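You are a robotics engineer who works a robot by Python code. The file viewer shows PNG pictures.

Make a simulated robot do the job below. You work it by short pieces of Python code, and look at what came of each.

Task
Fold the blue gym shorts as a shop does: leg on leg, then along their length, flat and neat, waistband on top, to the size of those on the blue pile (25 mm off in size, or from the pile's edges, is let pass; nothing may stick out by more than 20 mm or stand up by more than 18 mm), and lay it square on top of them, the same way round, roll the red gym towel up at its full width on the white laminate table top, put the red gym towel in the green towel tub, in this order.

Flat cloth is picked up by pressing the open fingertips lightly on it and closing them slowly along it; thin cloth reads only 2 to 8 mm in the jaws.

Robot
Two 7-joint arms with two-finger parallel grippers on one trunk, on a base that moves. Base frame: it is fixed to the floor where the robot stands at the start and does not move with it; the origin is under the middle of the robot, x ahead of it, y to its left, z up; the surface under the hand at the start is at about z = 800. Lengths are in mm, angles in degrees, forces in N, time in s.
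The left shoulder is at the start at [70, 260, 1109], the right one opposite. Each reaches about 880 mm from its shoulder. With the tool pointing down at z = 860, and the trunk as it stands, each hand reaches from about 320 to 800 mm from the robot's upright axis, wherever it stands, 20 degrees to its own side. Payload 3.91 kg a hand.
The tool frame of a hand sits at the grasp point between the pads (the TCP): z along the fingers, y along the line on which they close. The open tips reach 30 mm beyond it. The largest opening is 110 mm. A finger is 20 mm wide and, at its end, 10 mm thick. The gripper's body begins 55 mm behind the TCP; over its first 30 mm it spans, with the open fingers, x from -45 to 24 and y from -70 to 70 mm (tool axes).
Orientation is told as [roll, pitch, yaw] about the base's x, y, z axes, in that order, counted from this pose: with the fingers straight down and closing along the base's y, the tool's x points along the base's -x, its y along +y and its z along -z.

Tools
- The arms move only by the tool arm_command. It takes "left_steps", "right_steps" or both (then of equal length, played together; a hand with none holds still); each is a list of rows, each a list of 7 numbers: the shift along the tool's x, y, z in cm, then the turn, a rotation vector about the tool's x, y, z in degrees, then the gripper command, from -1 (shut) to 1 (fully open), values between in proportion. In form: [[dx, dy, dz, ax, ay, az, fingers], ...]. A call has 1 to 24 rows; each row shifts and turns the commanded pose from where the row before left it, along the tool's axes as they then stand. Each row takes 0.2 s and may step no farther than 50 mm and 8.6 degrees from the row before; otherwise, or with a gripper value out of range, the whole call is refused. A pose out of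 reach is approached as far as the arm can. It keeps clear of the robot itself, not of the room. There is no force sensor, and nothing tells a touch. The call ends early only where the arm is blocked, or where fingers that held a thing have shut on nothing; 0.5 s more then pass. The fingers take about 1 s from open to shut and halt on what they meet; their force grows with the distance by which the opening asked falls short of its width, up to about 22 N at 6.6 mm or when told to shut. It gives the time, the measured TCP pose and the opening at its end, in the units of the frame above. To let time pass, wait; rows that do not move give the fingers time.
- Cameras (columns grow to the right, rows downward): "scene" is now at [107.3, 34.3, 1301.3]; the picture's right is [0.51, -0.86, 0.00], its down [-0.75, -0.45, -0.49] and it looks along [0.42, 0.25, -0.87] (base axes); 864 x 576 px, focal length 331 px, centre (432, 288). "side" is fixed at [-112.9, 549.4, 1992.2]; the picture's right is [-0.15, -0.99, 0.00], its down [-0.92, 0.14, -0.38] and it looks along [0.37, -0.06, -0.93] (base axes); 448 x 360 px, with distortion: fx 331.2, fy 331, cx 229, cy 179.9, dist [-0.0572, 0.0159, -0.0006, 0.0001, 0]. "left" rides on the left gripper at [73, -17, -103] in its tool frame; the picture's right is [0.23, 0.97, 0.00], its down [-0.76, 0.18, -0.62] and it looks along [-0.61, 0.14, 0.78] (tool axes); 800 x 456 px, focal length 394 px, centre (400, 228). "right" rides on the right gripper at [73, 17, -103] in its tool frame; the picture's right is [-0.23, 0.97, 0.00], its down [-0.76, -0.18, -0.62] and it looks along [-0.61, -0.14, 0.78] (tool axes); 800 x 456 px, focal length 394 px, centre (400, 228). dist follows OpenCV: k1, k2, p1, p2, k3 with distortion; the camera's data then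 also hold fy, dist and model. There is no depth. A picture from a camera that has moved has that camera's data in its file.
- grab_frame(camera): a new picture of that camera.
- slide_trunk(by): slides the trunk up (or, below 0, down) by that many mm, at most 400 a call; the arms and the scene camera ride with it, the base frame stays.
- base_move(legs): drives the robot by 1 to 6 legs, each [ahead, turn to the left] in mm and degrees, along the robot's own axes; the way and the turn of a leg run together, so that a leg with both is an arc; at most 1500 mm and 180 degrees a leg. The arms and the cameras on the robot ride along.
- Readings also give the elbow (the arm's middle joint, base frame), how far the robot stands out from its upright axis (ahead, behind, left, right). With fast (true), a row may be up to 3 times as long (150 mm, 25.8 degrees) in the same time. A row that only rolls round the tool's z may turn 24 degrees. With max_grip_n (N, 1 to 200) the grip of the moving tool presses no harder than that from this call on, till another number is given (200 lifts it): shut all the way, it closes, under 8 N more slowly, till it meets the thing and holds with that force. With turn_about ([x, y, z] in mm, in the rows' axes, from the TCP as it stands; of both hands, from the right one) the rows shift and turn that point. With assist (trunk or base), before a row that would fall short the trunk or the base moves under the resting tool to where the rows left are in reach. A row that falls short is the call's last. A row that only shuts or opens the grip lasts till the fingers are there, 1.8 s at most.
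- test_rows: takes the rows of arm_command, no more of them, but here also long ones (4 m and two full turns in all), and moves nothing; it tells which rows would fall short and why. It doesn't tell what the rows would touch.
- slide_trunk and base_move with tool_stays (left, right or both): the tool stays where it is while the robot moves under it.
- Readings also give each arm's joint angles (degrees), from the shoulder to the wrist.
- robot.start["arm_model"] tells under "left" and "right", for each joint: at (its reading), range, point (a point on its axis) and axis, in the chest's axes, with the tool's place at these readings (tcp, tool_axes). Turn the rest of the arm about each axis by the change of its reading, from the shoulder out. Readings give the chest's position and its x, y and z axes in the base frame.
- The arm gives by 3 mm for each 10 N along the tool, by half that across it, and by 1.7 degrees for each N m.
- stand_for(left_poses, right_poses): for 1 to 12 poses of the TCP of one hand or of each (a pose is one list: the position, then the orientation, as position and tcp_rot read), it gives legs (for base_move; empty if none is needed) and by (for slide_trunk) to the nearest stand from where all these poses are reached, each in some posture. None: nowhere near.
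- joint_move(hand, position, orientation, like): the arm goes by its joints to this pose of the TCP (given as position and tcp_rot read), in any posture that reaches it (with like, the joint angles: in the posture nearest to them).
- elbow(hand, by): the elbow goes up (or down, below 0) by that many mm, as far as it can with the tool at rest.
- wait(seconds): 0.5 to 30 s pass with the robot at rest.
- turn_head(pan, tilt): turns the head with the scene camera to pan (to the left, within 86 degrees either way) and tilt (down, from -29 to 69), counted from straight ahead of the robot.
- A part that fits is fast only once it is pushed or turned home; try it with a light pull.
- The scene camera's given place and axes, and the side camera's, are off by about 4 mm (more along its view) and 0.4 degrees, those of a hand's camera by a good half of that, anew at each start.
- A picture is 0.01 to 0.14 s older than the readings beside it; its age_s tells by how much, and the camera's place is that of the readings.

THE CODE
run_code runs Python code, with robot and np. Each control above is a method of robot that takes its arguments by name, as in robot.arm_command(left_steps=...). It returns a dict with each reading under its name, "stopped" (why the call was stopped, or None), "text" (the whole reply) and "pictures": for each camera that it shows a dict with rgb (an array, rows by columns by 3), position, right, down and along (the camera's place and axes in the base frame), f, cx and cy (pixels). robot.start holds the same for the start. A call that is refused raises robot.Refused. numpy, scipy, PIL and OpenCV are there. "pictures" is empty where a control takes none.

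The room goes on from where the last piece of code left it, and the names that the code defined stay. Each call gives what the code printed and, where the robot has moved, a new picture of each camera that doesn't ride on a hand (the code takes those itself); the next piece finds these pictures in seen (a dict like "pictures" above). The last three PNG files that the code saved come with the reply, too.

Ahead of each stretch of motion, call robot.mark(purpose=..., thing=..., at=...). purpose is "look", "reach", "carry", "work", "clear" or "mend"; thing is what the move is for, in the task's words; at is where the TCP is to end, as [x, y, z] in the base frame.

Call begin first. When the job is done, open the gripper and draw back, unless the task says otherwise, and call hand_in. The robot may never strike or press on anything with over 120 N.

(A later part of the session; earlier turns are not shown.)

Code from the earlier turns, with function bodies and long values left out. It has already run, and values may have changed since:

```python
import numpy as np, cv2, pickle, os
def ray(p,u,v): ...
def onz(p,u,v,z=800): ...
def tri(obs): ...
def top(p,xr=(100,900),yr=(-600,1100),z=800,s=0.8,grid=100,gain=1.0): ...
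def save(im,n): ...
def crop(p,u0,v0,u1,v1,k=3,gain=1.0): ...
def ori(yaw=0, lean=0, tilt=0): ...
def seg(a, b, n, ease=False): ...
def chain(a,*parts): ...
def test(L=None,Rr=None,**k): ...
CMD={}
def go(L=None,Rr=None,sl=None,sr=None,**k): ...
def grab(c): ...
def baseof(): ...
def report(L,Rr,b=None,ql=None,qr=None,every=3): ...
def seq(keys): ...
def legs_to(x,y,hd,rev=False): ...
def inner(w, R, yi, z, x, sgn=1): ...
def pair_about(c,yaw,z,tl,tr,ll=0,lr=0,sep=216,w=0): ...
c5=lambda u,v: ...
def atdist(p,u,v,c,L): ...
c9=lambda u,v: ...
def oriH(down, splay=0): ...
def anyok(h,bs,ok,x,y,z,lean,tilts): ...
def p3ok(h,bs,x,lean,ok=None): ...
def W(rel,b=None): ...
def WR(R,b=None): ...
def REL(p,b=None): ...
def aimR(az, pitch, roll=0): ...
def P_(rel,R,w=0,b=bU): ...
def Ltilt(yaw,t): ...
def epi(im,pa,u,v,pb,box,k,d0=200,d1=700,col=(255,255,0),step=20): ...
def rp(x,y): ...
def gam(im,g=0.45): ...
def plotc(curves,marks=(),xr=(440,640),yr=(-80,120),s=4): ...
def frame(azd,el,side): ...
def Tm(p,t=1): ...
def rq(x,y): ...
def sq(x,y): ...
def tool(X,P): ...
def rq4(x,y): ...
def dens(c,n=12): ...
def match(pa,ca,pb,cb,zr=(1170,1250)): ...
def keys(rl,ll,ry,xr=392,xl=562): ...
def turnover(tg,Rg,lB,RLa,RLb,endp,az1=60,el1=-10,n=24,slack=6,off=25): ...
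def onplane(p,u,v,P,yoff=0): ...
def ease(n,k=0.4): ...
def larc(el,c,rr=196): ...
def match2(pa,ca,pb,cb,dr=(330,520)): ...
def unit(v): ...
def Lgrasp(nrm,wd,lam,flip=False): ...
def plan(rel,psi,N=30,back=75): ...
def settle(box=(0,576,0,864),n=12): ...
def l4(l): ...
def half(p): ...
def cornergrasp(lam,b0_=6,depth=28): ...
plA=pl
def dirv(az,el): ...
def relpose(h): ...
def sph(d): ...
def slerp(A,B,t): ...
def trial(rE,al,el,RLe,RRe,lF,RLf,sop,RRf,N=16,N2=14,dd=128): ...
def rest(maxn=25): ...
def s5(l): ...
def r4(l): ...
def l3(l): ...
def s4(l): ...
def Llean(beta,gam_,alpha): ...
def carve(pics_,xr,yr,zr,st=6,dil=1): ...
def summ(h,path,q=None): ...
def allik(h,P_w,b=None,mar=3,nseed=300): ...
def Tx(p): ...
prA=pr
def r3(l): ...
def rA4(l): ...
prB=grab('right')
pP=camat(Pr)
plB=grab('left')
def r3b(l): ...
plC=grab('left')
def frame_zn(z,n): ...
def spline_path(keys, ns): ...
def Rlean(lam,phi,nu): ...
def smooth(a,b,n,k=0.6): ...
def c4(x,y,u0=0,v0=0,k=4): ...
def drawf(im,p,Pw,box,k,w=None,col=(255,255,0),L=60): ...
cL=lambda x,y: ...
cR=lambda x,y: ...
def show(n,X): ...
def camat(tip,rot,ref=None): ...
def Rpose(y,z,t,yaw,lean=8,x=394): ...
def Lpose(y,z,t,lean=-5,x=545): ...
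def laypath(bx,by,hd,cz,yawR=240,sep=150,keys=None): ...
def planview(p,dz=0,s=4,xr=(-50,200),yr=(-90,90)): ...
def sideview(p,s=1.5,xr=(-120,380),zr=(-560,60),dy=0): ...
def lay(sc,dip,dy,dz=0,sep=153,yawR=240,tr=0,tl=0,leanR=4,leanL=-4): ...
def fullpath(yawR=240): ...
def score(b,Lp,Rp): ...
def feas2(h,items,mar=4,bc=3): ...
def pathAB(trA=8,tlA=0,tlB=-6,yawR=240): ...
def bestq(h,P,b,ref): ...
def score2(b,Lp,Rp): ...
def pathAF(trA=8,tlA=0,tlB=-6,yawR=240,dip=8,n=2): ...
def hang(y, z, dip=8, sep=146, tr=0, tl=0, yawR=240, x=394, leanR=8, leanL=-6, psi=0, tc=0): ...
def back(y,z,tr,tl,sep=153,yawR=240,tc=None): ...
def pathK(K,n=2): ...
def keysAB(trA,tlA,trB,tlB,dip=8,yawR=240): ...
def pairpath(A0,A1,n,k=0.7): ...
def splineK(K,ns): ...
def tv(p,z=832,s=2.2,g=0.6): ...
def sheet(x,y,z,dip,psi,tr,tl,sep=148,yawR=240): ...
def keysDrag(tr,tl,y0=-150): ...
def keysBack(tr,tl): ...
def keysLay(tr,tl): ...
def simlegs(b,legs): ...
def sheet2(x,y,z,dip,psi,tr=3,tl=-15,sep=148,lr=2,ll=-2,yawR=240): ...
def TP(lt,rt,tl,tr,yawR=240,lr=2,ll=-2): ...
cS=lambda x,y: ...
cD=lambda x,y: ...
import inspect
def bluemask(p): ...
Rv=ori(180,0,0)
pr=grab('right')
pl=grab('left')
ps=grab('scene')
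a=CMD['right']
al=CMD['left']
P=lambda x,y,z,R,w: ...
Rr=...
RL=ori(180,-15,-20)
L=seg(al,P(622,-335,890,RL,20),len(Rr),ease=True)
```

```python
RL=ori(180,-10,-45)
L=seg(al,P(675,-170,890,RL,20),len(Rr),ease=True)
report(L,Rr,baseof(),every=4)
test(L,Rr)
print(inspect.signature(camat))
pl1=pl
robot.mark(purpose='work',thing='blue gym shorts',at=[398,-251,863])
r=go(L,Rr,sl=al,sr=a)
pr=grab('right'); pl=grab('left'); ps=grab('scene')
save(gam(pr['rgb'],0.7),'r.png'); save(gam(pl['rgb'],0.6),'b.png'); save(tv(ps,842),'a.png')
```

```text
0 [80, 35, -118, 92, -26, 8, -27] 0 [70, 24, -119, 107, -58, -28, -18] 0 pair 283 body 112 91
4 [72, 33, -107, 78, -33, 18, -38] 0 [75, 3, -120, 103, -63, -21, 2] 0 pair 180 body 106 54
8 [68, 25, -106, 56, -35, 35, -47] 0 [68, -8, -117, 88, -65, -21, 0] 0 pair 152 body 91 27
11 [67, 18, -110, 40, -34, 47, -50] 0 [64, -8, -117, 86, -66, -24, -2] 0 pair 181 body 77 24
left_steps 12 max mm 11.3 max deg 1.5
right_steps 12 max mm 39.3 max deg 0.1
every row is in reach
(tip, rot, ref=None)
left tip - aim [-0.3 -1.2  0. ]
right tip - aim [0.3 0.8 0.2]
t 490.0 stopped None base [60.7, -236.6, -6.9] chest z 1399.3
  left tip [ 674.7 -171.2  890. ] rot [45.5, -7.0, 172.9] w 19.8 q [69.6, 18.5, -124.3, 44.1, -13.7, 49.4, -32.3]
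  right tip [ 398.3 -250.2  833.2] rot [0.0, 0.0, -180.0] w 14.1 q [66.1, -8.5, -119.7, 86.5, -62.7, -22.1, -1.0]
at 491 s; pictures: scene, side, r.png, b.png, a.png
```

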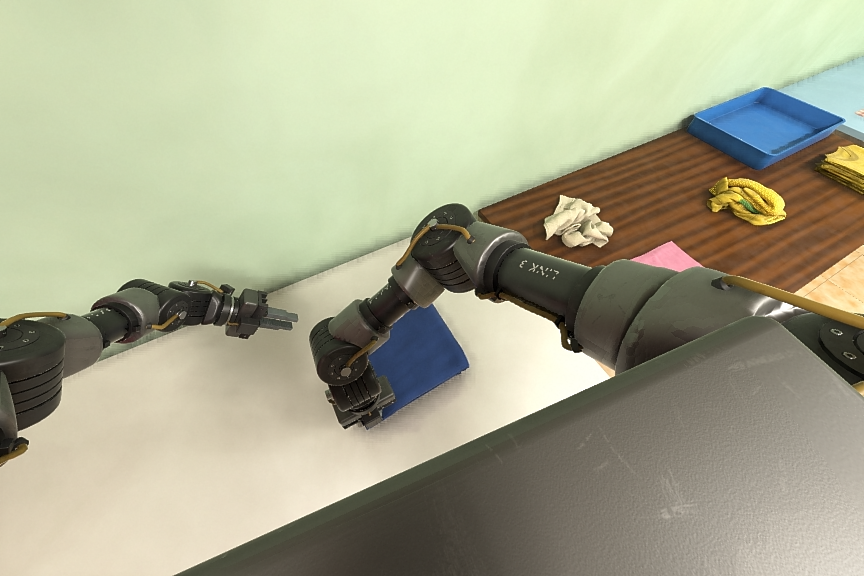

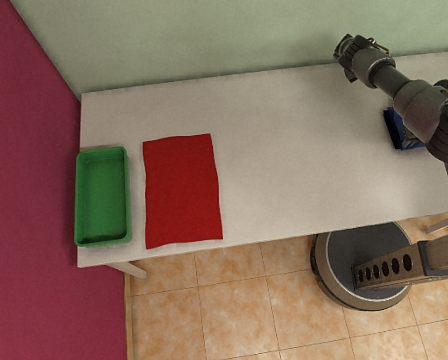

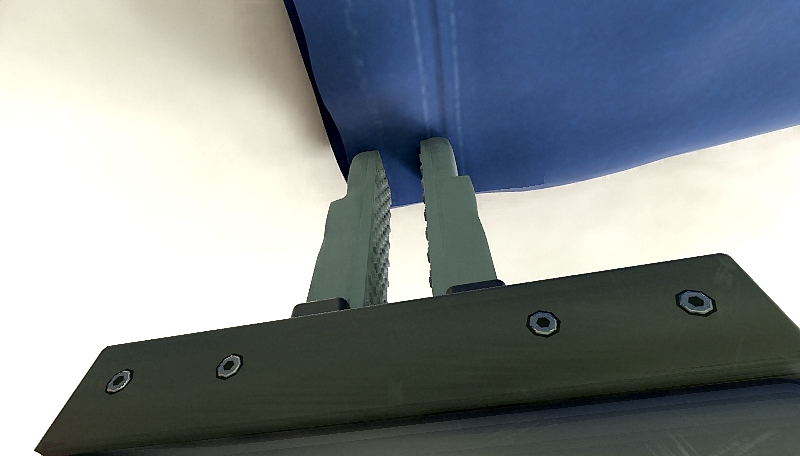

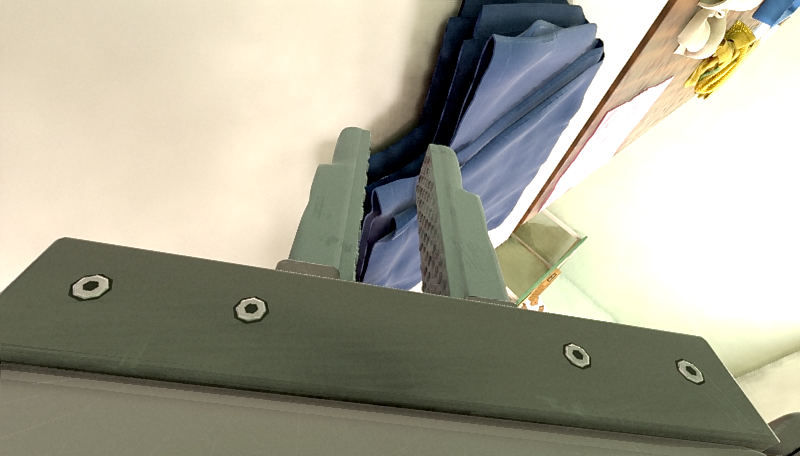

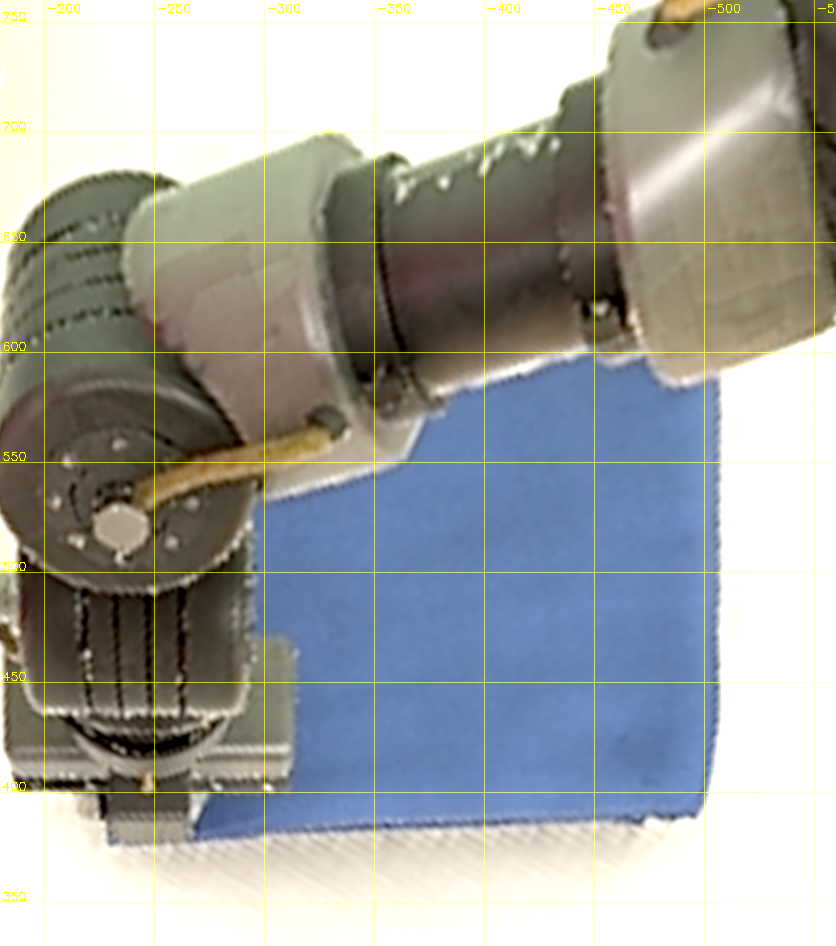

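```python
a=CMD['right']
pp=P(395,-251,827.5,Rv,14)
r=go(None,seg(a,pp,2)+[pp]*5,sr=a)
pr=grab('right'); pl=grab('left')
save(gam(pr['rgb'],0.7),'r.png'); save(gam(crop(pl,340,0,640,300,4),0.7),'b.png')
```

```text
right tip - aim [0.6 0.5 1.3]
t 492.0 stopped None base [60.7, -236.6, -6.9] chest z 1399.3
  left tip [ 674.5 -171.5  890.2] rot [45.5, -6.9, 172.9] w 19.8 q [69.7, 18.6, -124.3, 44.3, -13.7, 49.2, -32.3]
  right tip [ 395.6 -250.5  828.8] rot [0.0, 0.1, -180.0] w 14.1 q [65.5, -8.6, -120.1, 86.3, -62.4, -22.6, -1.2]
at 492 s; pictures: scene, side, r.png, b.png
```

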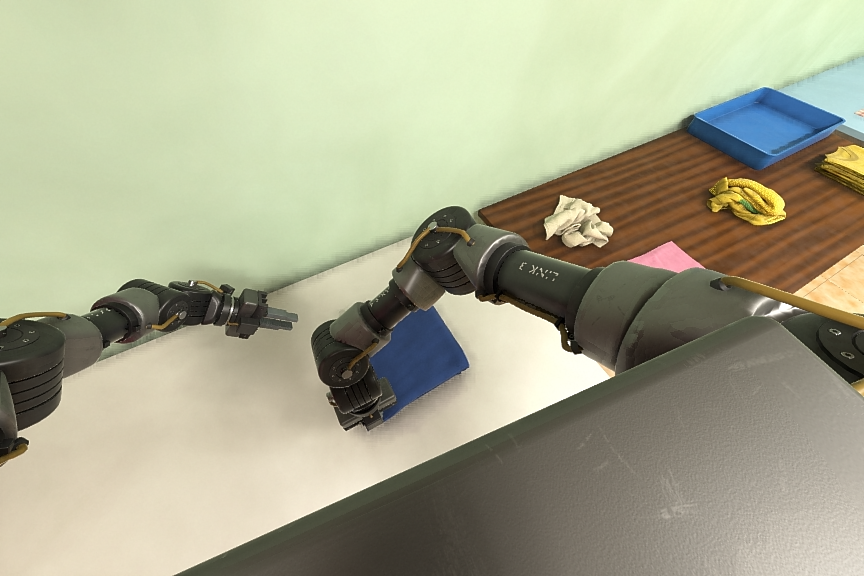

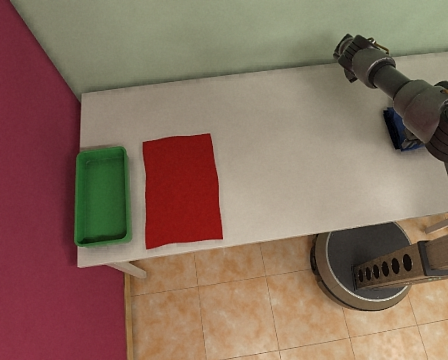

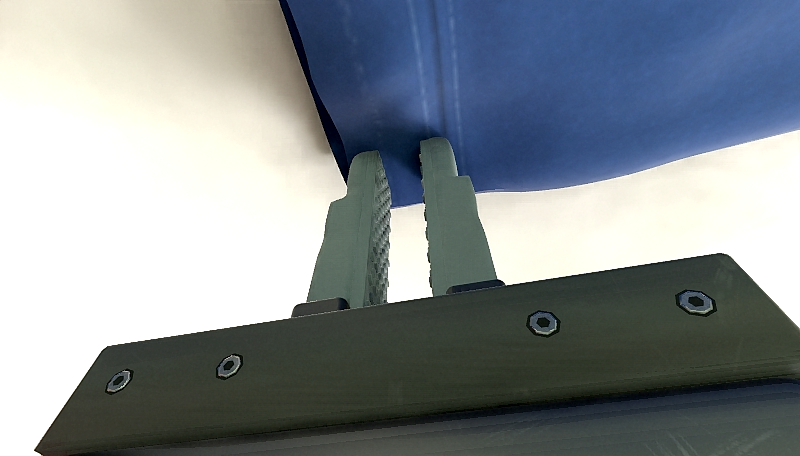

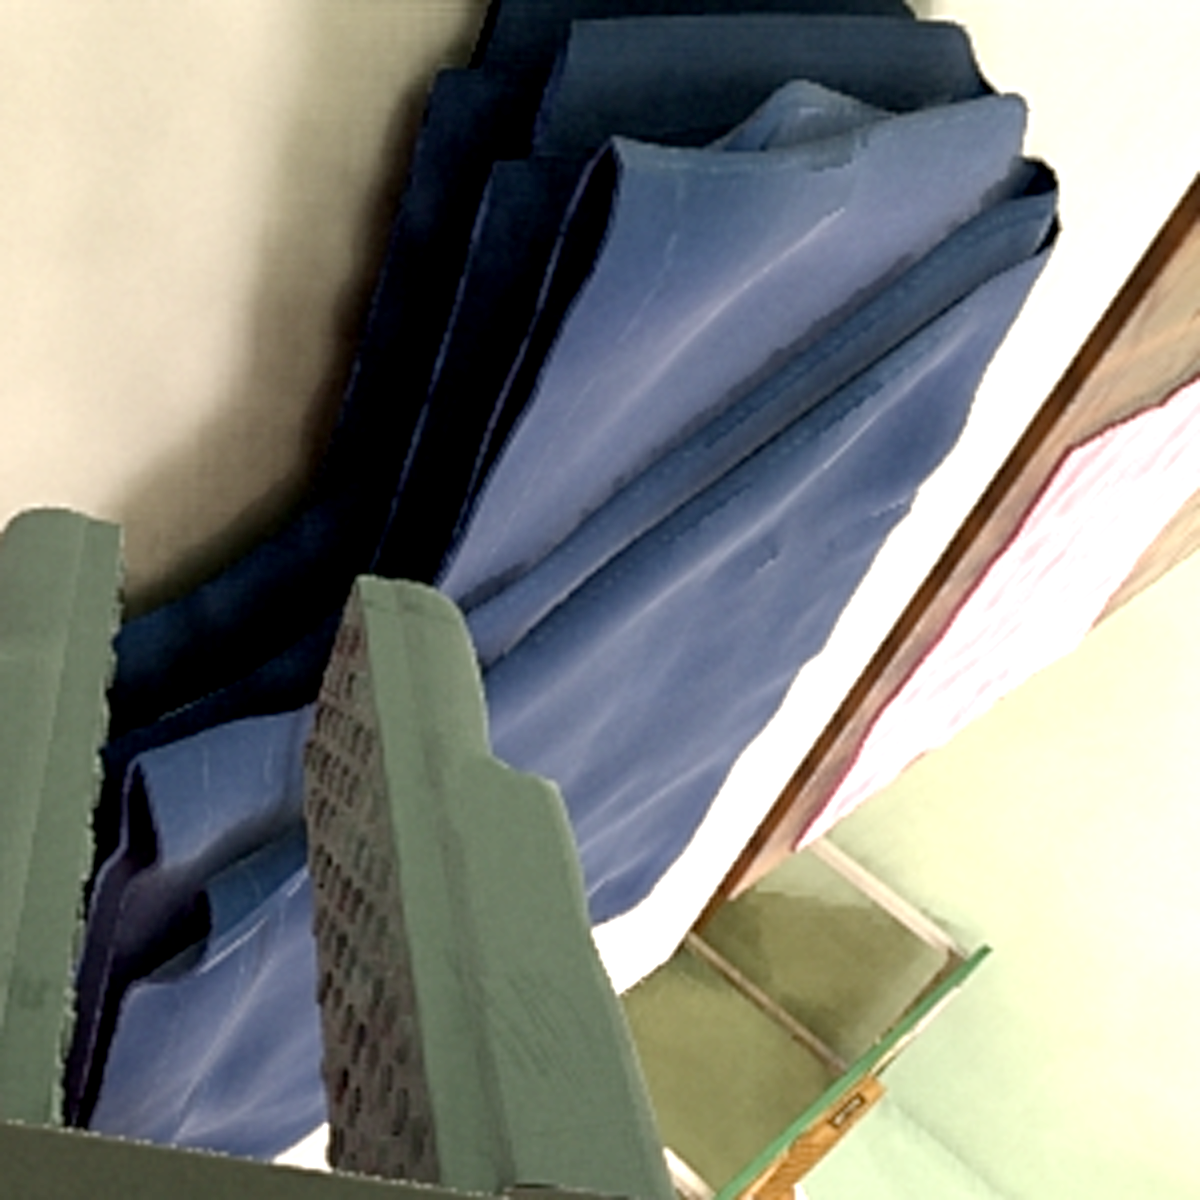

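```python
ims=[grab('left')['rgb'].astype(float) for i in range(12)]
plm=dict(pl); plm['rgb']=np.mean(ims,0)
def crop2(p,u0,v0,u1,v1,k,g,gain=1):
    im=cv2.resize(np.ascontiguousarray(p['rgb'][v0:v1,u0:u1]).astype(np.float32),None,fx=k,fy=k,interpolation=cv2.INTER_CUBIC)
    return (255*np.clip(im*gain/255,0,1)**g).astype(np.uint8)
save(crop2(plm,420,0,620,170,6,0.45,1.5),'a.png')
for nm,(u,v) in {'bump':(800,85),'corner':(612,140),'pilecorner':(570,22),'pile hem lower?':(492,165),'p2':(440,72),'leg end':(1022,97)}.items():
    print(nm,[onz(pl,340+u/4,v/4,z).round(0) for z in (815,825,835,845)])
e2=np.array([(490,668),(560,600),(640,535),(720,477),(800,420),(880,362),(960,305),(1035,255)])/4.+[340,0]
e1=np.array([(385,328),(440,285),(480,262),(540,232),(640,192),(750,145),(860,97),(968,47)])/3.+[290,0]
for X,D in match2(pl,e2,pl1,e1,(230,520)): print('seam',X.round(1),round(D,2))
print(tri([(pl,340+132/4,765/4),(pl1,290+206/3,228/3)]),tri([(pl,340+208/4,885/4),(pl1,290+278/3,346/3)]),tri([(pl,340+770/4,560/4),(pl1,290+768/3,268/3)]),tri([(pl,340+915/4,497/4),(pl1,290+884/3,270/3)]))
```

```text
bump [array([ 672., -394.,  815.]), array([ 679., -372.,  825.]), array([ 685., -350.,  835.]), array([ 692., -329.,  845.])]
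corner [array([ 669., -333.,  815.]), array([ 676., -315.,  825.]), array([ 683., -298.,  835.]), array([ 689., -280.,  845.])]
pilecorner [array([ 690., -307.,  815.]), array([ 696., -291.,  825.]), array([ 701., -276.,  835.]), array([ 706., -260.,  845.])]
pile hem lower? [array([ 669., -299.,  815.]), array([ 676., -284.,  825.]), array([ 683., -269.,  835.]), array([ 689., -254.,  845.])]
p2 [array([ 686., -278.,  815.]), array([ 691., -264.,  825.]), array([ 697., -251.,  835.]), array([ 703., -237.,  845.])]
leg end [array([ 657., -514.,  815.]), array([ 665., -484.,  825.]), array([ 672., -454.,  835.]), array([ 680., -424.,  845.])]
seam [ 582.9 -308.1  847.3] 0.05
seam [ 589.3 -331.1  844.1] 0.93
seam [ 596.2 -356.4  842.8] 0.06
seam [ 604.6 -379.3  843.7] 1.35
seam [ 614.  -401.3  845.3] 1.09
seam [ 623.2 -425.3  846.5] 0.34
seam [ 633.2 -448.8  848.3] 0.41
seam [ 643.3 -468.2  851.4] 0.46
(array([ 583. , -228.2,  832.5]), [1.1, 1.1]) (array([ 561.5, -239.9,  849. ]), [3.0, 3.0]) (array([ 578.1, -414.8,  853.1]), [2.8, 2.8]) (array([ 577.8, -479.6,  856. ]), [1.2, 1.2])
at 495 s; pictures: a.png
```

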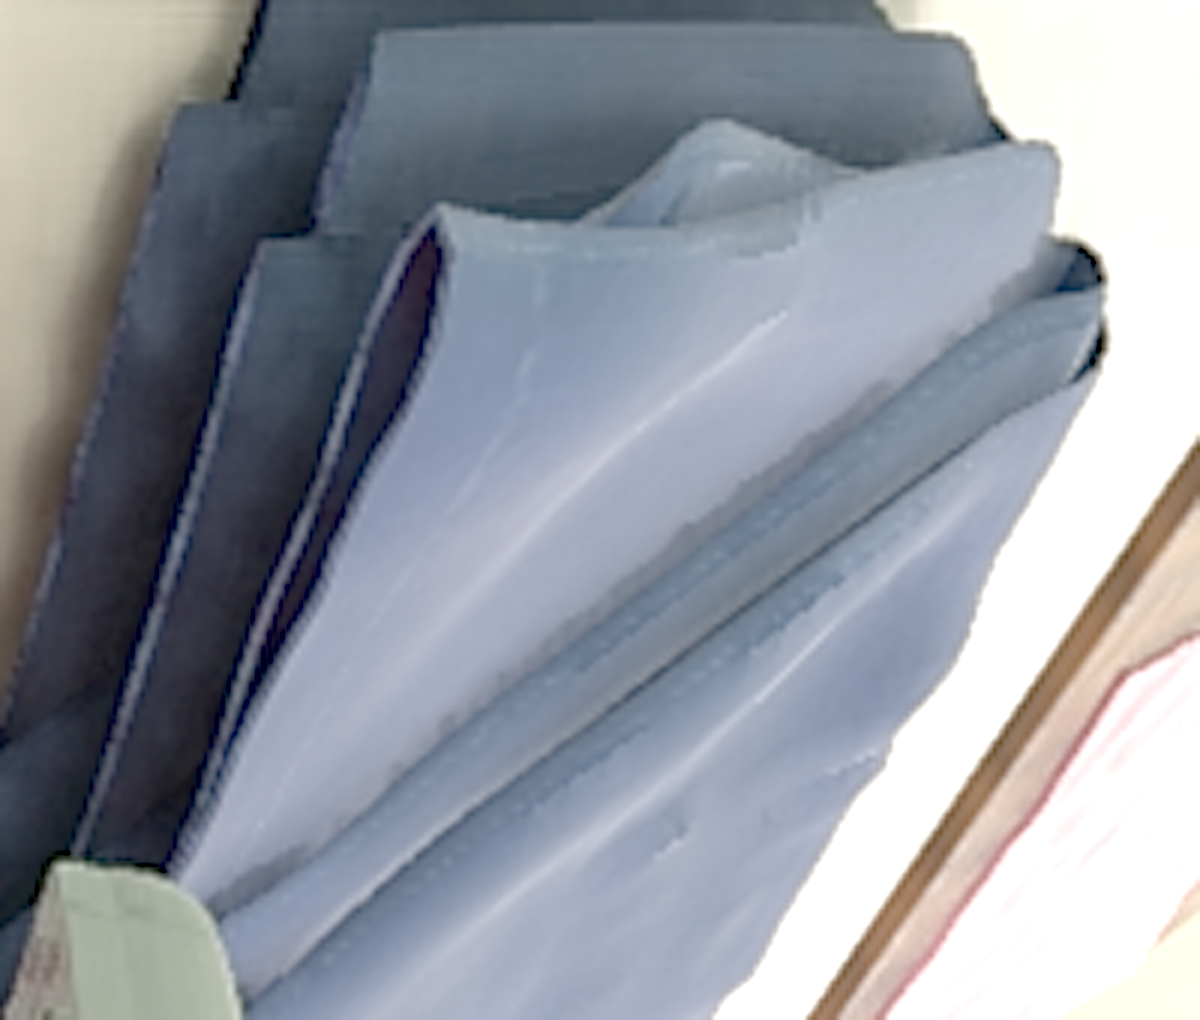

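```python
def c6(u,v): return 420+u/6,v/6
for nm,pts in {'left edge':[(720,120),(680,145),(640,185),(590,215)],'right edge':[(760,130),(810,150),(860,172)],'top leg hem lower':[(440,205),(385,270),(345,400),(300,520),(250,640),(215,760),(175,870)],'pile hem':[(262,240),(225,380),(180,540),(130,700),(85,850)],'pile corner':[(375,35),(315,215),(960,40)],'top side':[(440,205),(590,222),(700,222),(860,175),(1040,142)]}.items():
    print(nm)
    for z in (822,828,834): print('  ',z,[tuple(onz(pl,*c6(u,v),z)[:2].round(0).astype(int).tolist()) for u,v in pts])
save(gam(top(plm,xr=(540,720),yr=(-520,-220),z=828,s=4,grid=20,gain=1.5),0.5),'a.png')
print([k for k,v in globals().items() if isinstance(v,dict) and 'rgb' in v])
import os; print(sorted(os.listdir('.'))[:80])
```

```text
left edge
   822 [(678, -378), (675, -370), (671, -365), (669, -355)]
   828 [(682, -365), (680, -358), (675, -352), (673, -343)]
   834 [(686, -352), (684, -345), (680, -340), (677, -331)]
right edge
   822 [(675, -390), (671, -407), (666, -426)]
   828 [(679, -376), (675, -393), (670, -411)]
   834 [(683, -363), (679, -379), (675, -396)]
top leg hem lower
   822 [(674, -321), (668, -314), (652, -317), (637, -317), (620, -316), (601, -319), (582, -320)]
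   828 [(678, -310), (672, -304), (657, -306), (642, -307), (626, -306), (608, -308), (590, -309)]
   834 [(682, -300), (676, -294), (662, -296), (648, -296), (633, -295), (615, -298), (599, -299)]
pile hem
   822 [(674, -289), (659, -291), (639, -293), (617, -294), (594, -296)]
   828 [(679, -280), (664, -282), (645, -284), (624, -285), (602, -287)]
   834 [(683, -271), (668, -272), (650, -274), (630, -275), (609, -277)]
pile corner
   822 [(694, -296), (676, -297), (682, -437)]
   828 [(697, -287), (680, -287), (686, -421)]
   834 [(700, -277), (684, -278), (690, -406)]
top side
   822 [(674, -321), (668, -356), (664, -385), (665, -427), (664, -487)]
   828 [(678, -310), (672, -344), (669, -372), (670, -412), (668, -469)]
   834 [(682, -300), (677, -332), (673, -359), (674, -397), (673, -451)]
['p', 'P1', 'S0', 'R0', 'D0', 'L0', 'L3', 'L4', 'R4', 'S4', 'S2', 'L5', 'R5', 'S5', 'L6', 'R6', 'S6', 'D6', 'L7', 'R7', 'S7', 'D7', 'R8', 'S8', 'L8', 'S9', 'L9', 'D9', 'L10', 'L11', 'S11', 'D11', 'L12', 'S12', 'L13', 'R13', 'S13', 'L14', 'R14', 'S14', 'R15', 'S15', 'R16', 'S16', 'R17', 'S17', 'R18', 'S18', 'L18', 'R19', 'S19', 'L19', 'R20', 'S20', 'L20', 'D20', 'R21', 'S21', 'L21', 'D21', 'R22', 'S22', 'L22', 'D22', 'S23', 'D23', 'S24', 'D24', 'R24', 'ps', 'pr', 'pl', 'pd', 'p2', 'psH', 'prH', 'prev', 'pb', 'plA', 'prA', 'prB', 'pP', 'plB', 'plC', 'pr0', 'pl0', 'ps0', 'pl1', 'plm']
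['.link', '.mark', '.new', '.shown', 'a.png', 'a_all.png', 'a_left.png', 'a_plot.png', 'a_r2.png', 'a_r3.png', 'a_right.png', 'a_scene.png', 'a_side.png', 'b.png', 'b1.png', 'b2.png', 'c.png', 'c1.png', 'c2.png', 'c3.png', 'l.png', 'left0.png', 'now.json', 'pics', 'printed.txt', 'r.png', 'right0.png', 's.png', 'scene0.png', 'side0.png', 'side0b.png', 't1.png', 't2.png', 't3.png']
at 495 s; pictures: a.png
```

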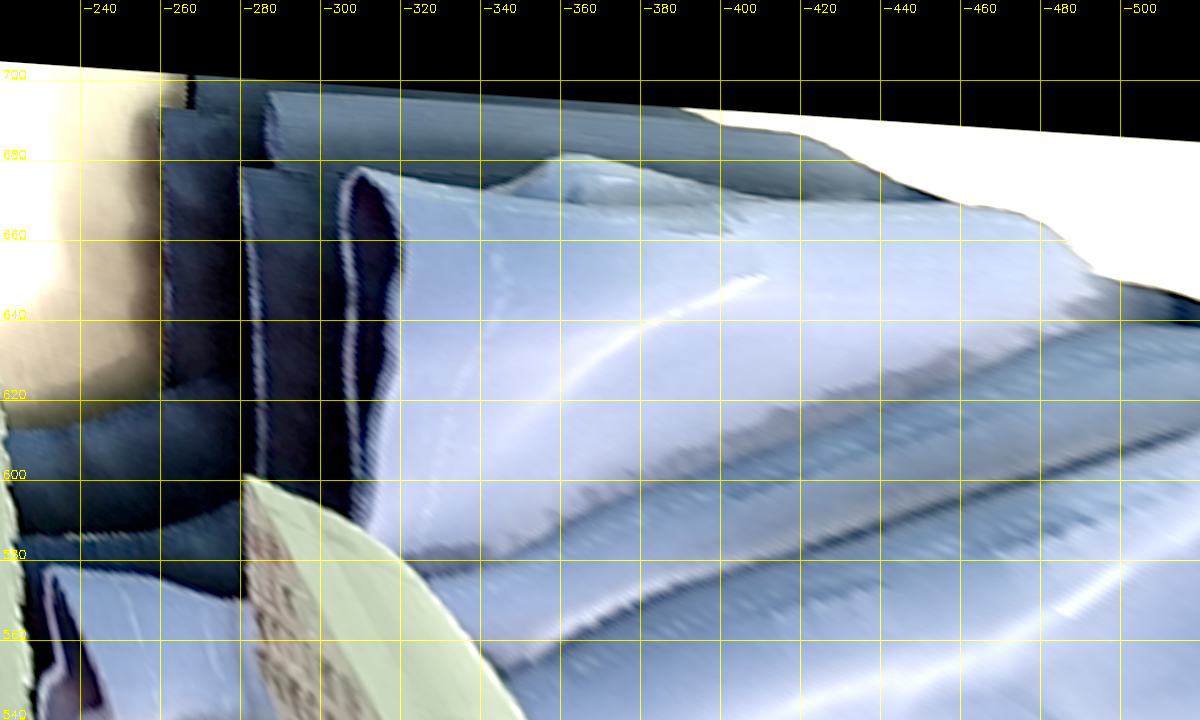

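```python
for k in ['psH','prH','prev','pb','plA','prA','prB','pP','plB','plC']:
    p=globals()[k]; print(k,np.round(p['position']),np.round(p['along'],2),p['rgb'].shape)
def small(p,w=600):
    im=gam(p['rgb'],0.6); h=int(im.shape[0]*w/im.shape[1]); return cv2.resize(im,(w,342),interpolation=cv2.INTER_AREA)
save(np.vstack([np.hstack([small(plA),small(prA)]),np.hstack([small(plB),small(prB)]),np.hstack([small(plC),small(pP)])]),'a.png')
```

```text
psH [ 120. -375. 1598.] [ 0.57  0.05 -0.82] (576, 864, 3)
prH [ 517. -283. 1564.] [-0.27  0.56 -0.78] (456, 800, 3)
prev [ 120. -375. 1598.] [ 0.57  0.05 -0.82] (576, 864, 3)
pb [ 446.  -47. 1536.] [ 0.99 -0.11 -0.02] (456, 800, 3)
plA [ 460.  -17. 1494.] [-0.08 -0.96 -0.28] (456, 800, 3)
prA [ 630. -244. 1434.] [-0.62  0.2  -0.76] (456, 800, 3)
prB [ 529. -136. 1434.] [-0.58  0.15 -0.8 ] (456, 800, 3)
pP [ 559. -165. 1440.] [-0.6   0.15 -0.79] (456, 800, 3)
plB [ 474.  -39. 1559.] [-0.61 -0.66 -0.44] (456, 800, 3)
plC [ 474.  -39. 1559.] [-0.61 -0.66 -0.44] (456, 800, 3)
at 495 s; pictures: a.png
```

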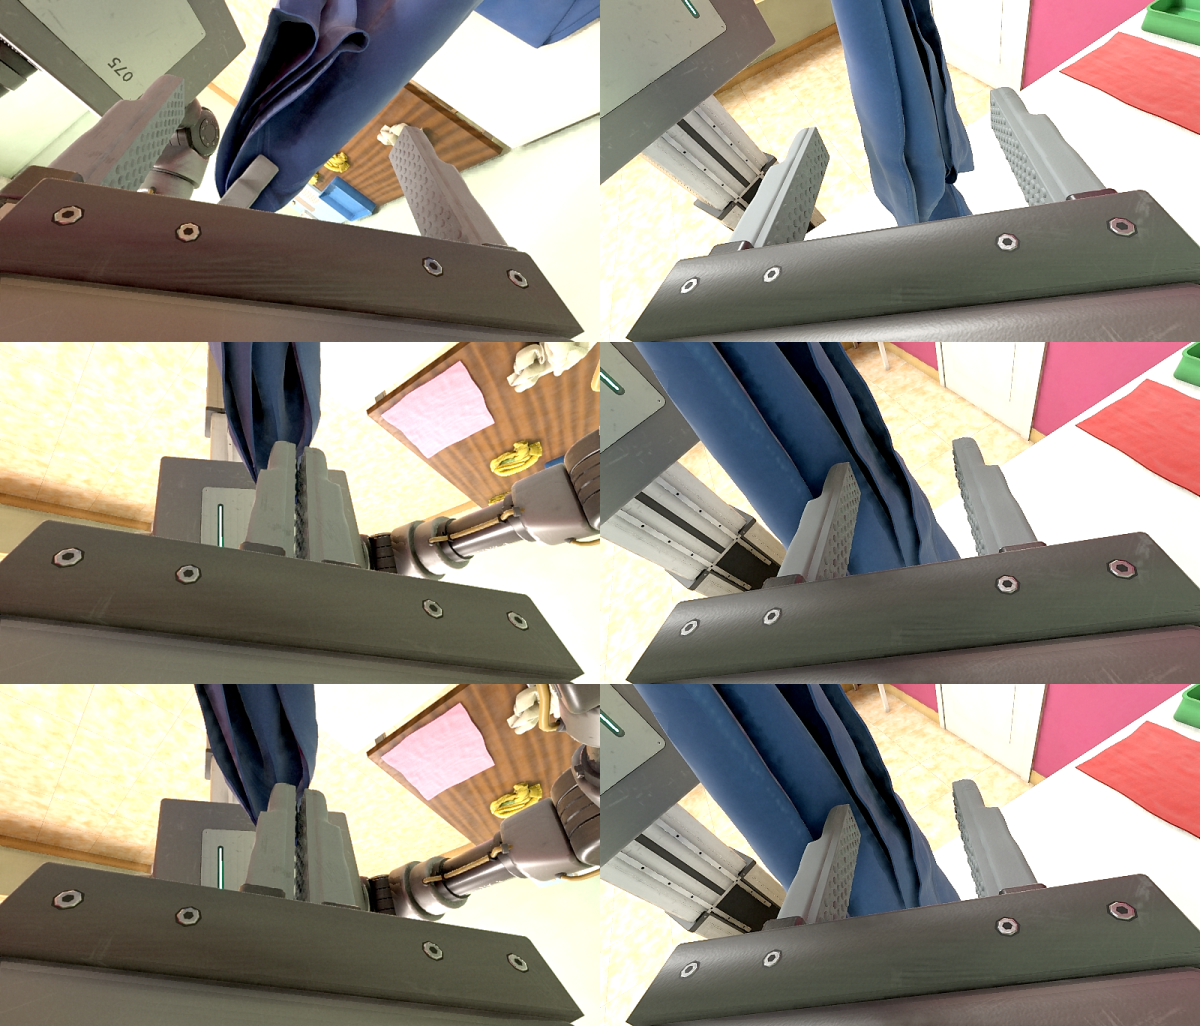

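```python
print(np.round(pl['position'],1))
mL=bluemask(plm)
for v in range(44,232,10):
    us=np.where(mL[v,470:630])[0]+470
    if not len(us): continue
    u=us.max()+1
    o,d=ray(pl,u,v+0.5)
    out=[]
    for yy in (-400,-460,-494):
        t=(yy-o[1])/d[1]; X=o+t*d; out.append((round(X[0]),round(float(X[2]),1)))
    print(v,u,out)
# ridge highlight in the two L views
r2=np.array([(600,720),(680,620),(760,530),(830,465),(900,380),(950,325)])/4.+[340,0]
print([onz(pl,u,v,850).round(0) for u,v in r2])
```

```text
[769.1 -75.4 961.8]
44 592 [(674, 858.5), (656, 839.4), (646, 828.6)]
54 603 [(672, 869.6), (654, 852.5), (644, 842.9)]
64 601 [(665, 872.3), (646, 855.7), (635, 846.4)]
74 596 [(658, 873.1), (637, 856.7), (626, 847.4)]
84 590 [(650, 873.3), (628, 857.0), (615, 847.7)]
94 584 [(641, 873.5), (617, 857.2), (604, 848.0)]
104 581 [(633, 875.8), (608, 859.9), (594, 850.9)]
114 575 [(624, 876.1), (597, 860.2), (582, 851.3)]
124 567 [(614, 874.9), (585, 858.9), (569, 849.8)]
134 561 [(604, 875.2), (573, 859.2), (556, 850.1)]
144 555 [(593, 875.5), (560, 859.5), (542, 850.5)]
154 549 [(582, 875.8), (547, 859.9), (528, 850.8)]
164 542 [(570, 875.3), (533, 859.3), (512, 850.2)]
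174 535 [(557, 874.8), (518, 858.7), (496, 849.6)]
184 527 [(543, 873.4), (501, 857.1), (477, 847.8)]
194 521 [(529, 873.7), (485, 857.4), (460, 848.1)]
204 515 [(515, 873.9), (468, 857.7), (441, 848.5)]
214 508 [(499, 873.3), (449, 857.0), (421, 847.7)]
224 500 [(481, 871.8), (428, 855.1), (398, 845.7)]
[array([ 544., -367.,  850.]), array([ 569., -383.,  850.]), array([ 588., -400.,  850.]), array([ 600., -421.,  850.]), array([ 619., -433.,  850.]), array([ 630., -445.,  850.])]
at 495 s; pictures: none, as the robot has not moved
```

```python
a=CMD['right']
Rr=chain(a,(P(395,-251,850,Rv,14),2),(P(410,-262,885,Rv,14),1),(P(470,-305,905,Rv,14),3))
test(None,Rr)
robot.mark(purpose='reach',thing='blue gym shorts',at=[470,-305,935])
r=go(None,Rr,sr=a)
pr=grab('right'); pl=grab('left'); ps=grab('scene')
save(gam(pr['rgb'],0.7),'r.png'); save(gam(crop(pl,340,0,640,300,4),0.7),'b.png'); save(tv(ps,842),'a.png')
```

```text
right_steps 6 max mm 39.6 max deg 0.1
every row is in reach
right tip - aim [0.4 1.1 0. ]
t 496.6 stopped None base [60.7, -236.6, -6.9] chest z 1399.2
  left tip [ 674.6 -171.4  890.3] rot [45.5, -6.9, 172.9] w 19.8 q [69.7, 18.6, -124.3, 44.3, -13.7, 49.2, -32.3]
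  right tip [ 470.4 -303.9  905. ] rot [-0.1, -0.1, 180.0] w 14.1 q [76.3, 0.3, -113.7, 91.4, -66.4, -14.2, -6.0]
at 497 s; pictures: scene, side, r.png, b.png, a.png
```

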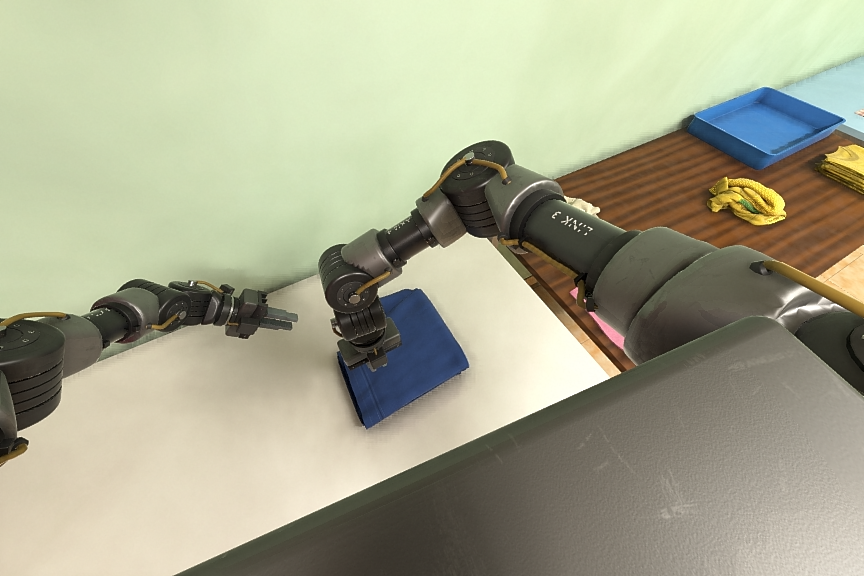

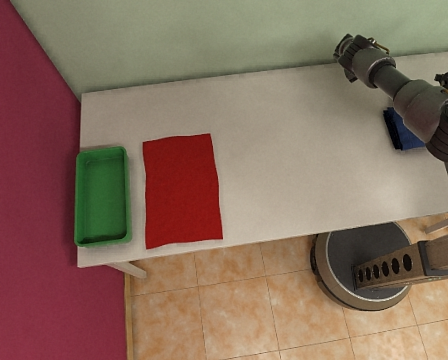

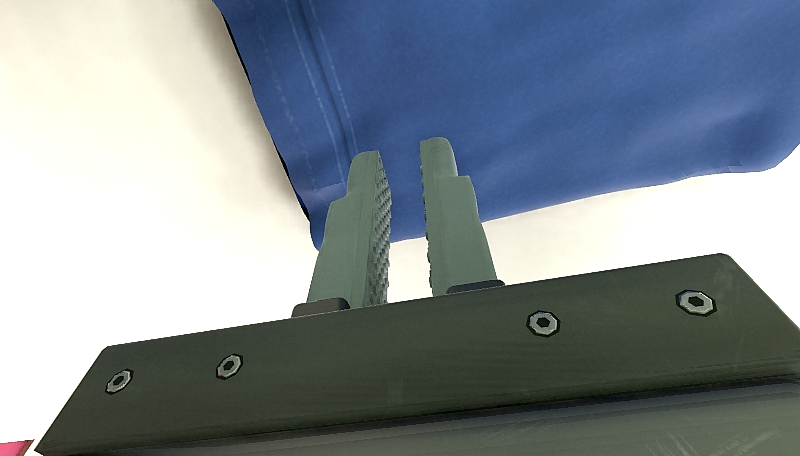

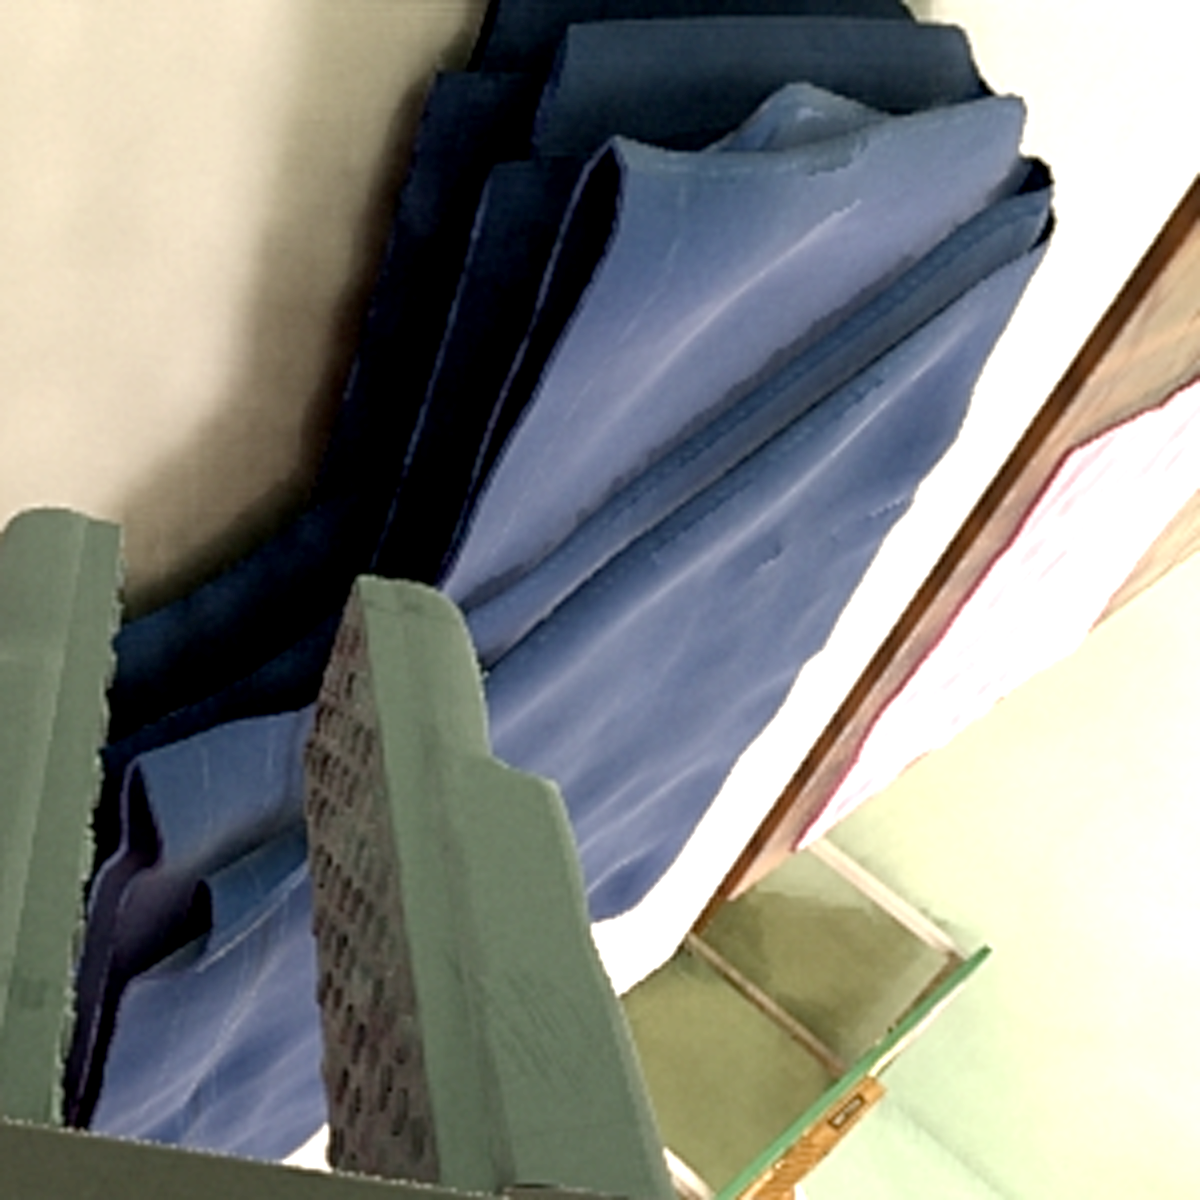

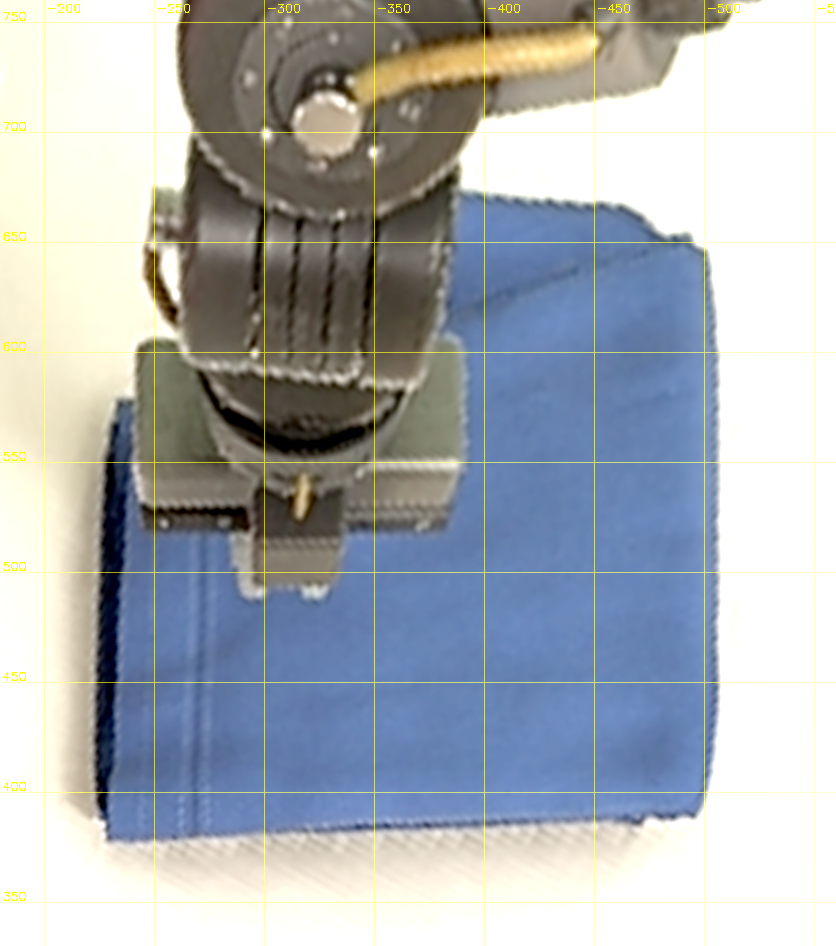

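```python
save(crop2(pr,200,0,480,270,4,0.6,1.3),'a.png')
save(crop2(ps,330,330,420,440,10,0.6,1.3),'b.png')
def seamline(p,pts,hw=4):
    g=cv2.GaussianBlur(p['rgb'].astype(np.float32).sum(2),(0,0),0.7); out=[]
    for u,v in pts:
        u=int(u);v=int(v); row=g[v,u-hw:u+hw+1]; i=row[1:-1].argmin()+1
        d=(row[i-1]-row[i+1])/(2*(row[i-1]-2*row[i]+row[i+1])+1e-6)
        out.append((u-hw+i+d+0.5,v+0.5))
    return np.array(out)
sR=seamline(pr,[(300,3),(308,25),(316,50),(326,75),(334,100),(342,125),(349,145)]);print(sR.round(1))
```

```text
[[299.7   3.5]
 [306.4  25.5]
 [315.   50.5]
 [323.6  75.5]
 [332.9 100.5]
 [341.3 125.5]
 [346.2 145.5]]
at 497 s; pictures: a.png, b.png
```

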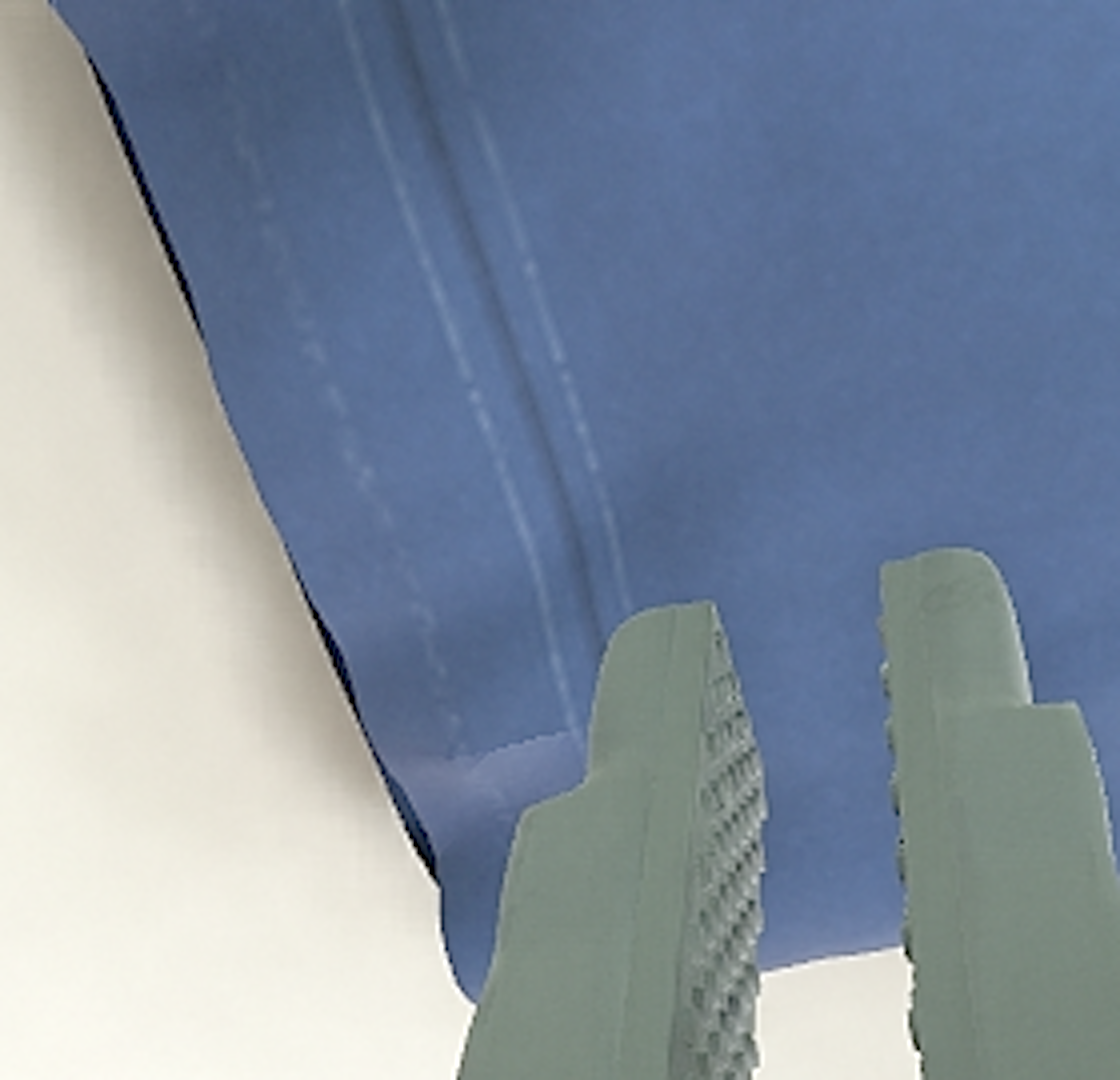

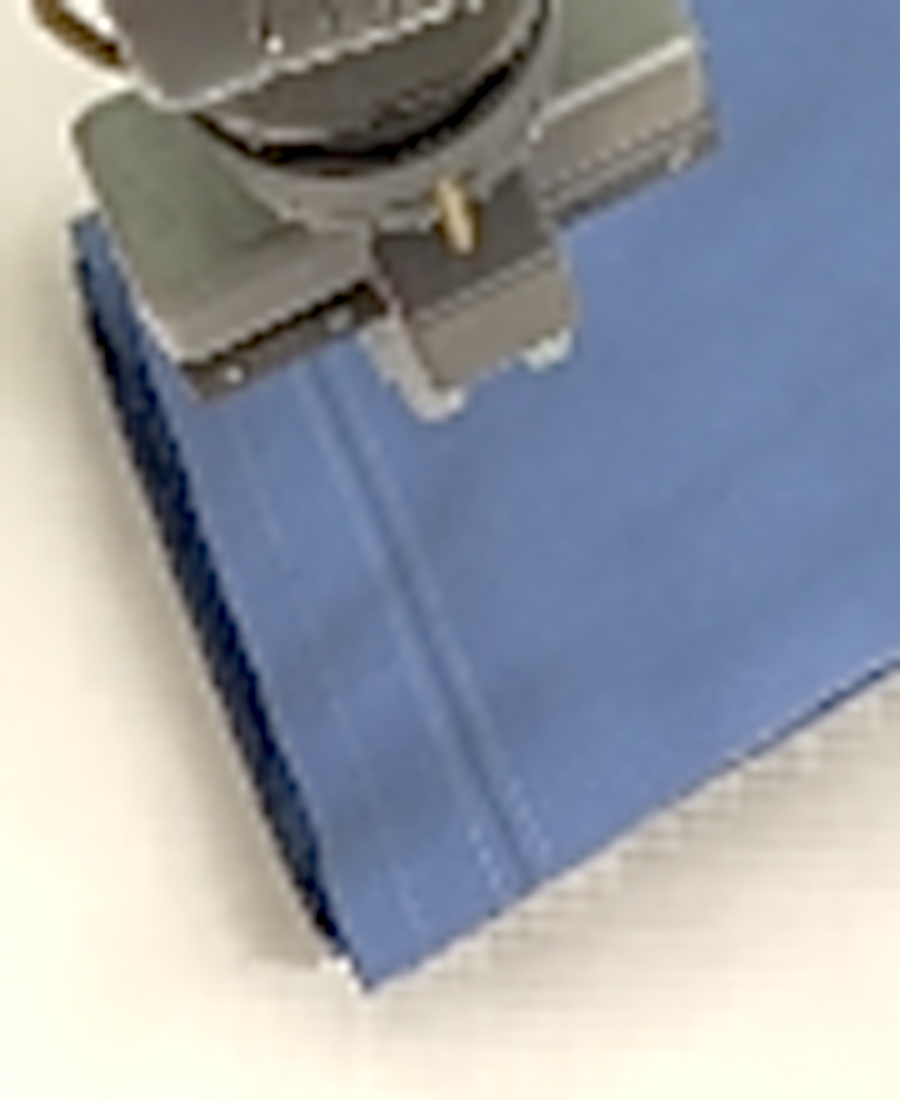

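```python
mR=bluemask(pr); mS=bluemask(ps)
nS=np.array([(368,990),(450,940),(530,888),(620,830),(720,765),(810,712),(898,658)])/10.+[330,330]
nR=[]
for u in (319,395,410,422,490,540,600,660,720,770):
    v=np.where(mR[:262,u])[0].max()+1; nR.append((u+.5,v))
print(nR)
for X,D in match2(pr,nR[:7],ps,nS,(180,330)): print(X.round(1),round(D,2))
for u,v in nR: print([onz(pr,u,v,z)[:2].round(0) for z in (835,845,850)])
print('corner',tri([(pr,200+470/4,1000/4),(ps,330+36.8,330+99.0)]))
sS=np.array([(320,380),(360,480),(410,600),(460,730),(530,885)])/10.+[330,330]
for X,D in match2(pr,sR,ps,sS,(150,330)): print(X.round(1),round(D,2))
sL=np.array([(285,905),(270,960),(232,1050),(210,1100),(190,1140)])/4.+[340,0]
for X,D in match2(pr,sR,pl,sL,(150,330)): print('RL',X.round(1),round(D,2))
```

```text
[(319.5, np.int64(250)), (395.5, np.int64(242)), (410.5, np.int64(239)), (422.5, np.int64(237)), (490.5, np.int64(220)), (540.5, np.int64(208)), (600.5, np.int64(195)), (660.5, np.int64(185)), (720.5, np.int64(174)), (770.5, np.int64(169))]
[ 381.1 -226.7  835.5] 1.05
[ 381.8 -280.4  842.1] 0.35
[ 382.2 -290.5  842.2] 0.02
[ 382.7 -298.5  842.9] 0.21
[ 385.1 -342.4  841. ] 0.15
[ 387.3 -373.   840.9] 4.93
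[ 395.3 -404.5  848.9] 19.75
[array([ 381., -226.]), array([ 389., -231.]), array([ 393., -233.])]
[array([ 376., -279.]), array([ 384., -281.]), array([ 388., -282.])]
[array([ 376., -289.]), array([ 385., -291.]), array([ 389., -292.])]
[array([ 376., -298.]), array([ 384., -299.]), array([ 389., -299.])]
[array([ 380., -343.]), array([ 388., -342.]), array([ 392., -341.])]
[array([ 383., -375.]), array([ 391., -372.]), array([ 395., -371.])]
[array([ 384., -411.]), array([ 392., -406.]), array([ 396., -404.])]
[array([ 384., -445.]), array([ 392., -439.]), array([ 396., -436.])]
[array([ 384., -478.]), array([ 392., -471.]), array([ 396., -467.])]
[array([ 381., -506.]), array([ 389., -497.]), array([ 393., -492.])]
corner (array([ 380.8, -227. ,  835.3]), [1.8, 1.8])
[ 522.3 -267.1  823.6] 2.27
[ 514.6 -270.1  836.8] 0.89
[ 504.4 -271.4  841.9] 0.14
[ 492.7 -271.3  841.7] 0.08
[ 479.2 -271.   839.3] 0.16
[ 464.3 -270.2  836.7] 0.03
[ 454.5 -270.4  841.4] 0.15
RL [ 524.4 -272.3  844.1] 0.49
RL [ 515.8 -272.2  844.9] 0.48
RL [ 505.1 -272.2  844.9] 0.84
RL [ 493.5 -272.1  844.7] 0.65
RL [ 480.8 -272.3  844.2] 0.39
RL [ 467.2 -272.1  843.9] 0.33
RL [ 455.6 -271.   843.8] 0.22
at 497 s; pictures: none, as the robot has not moved
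```

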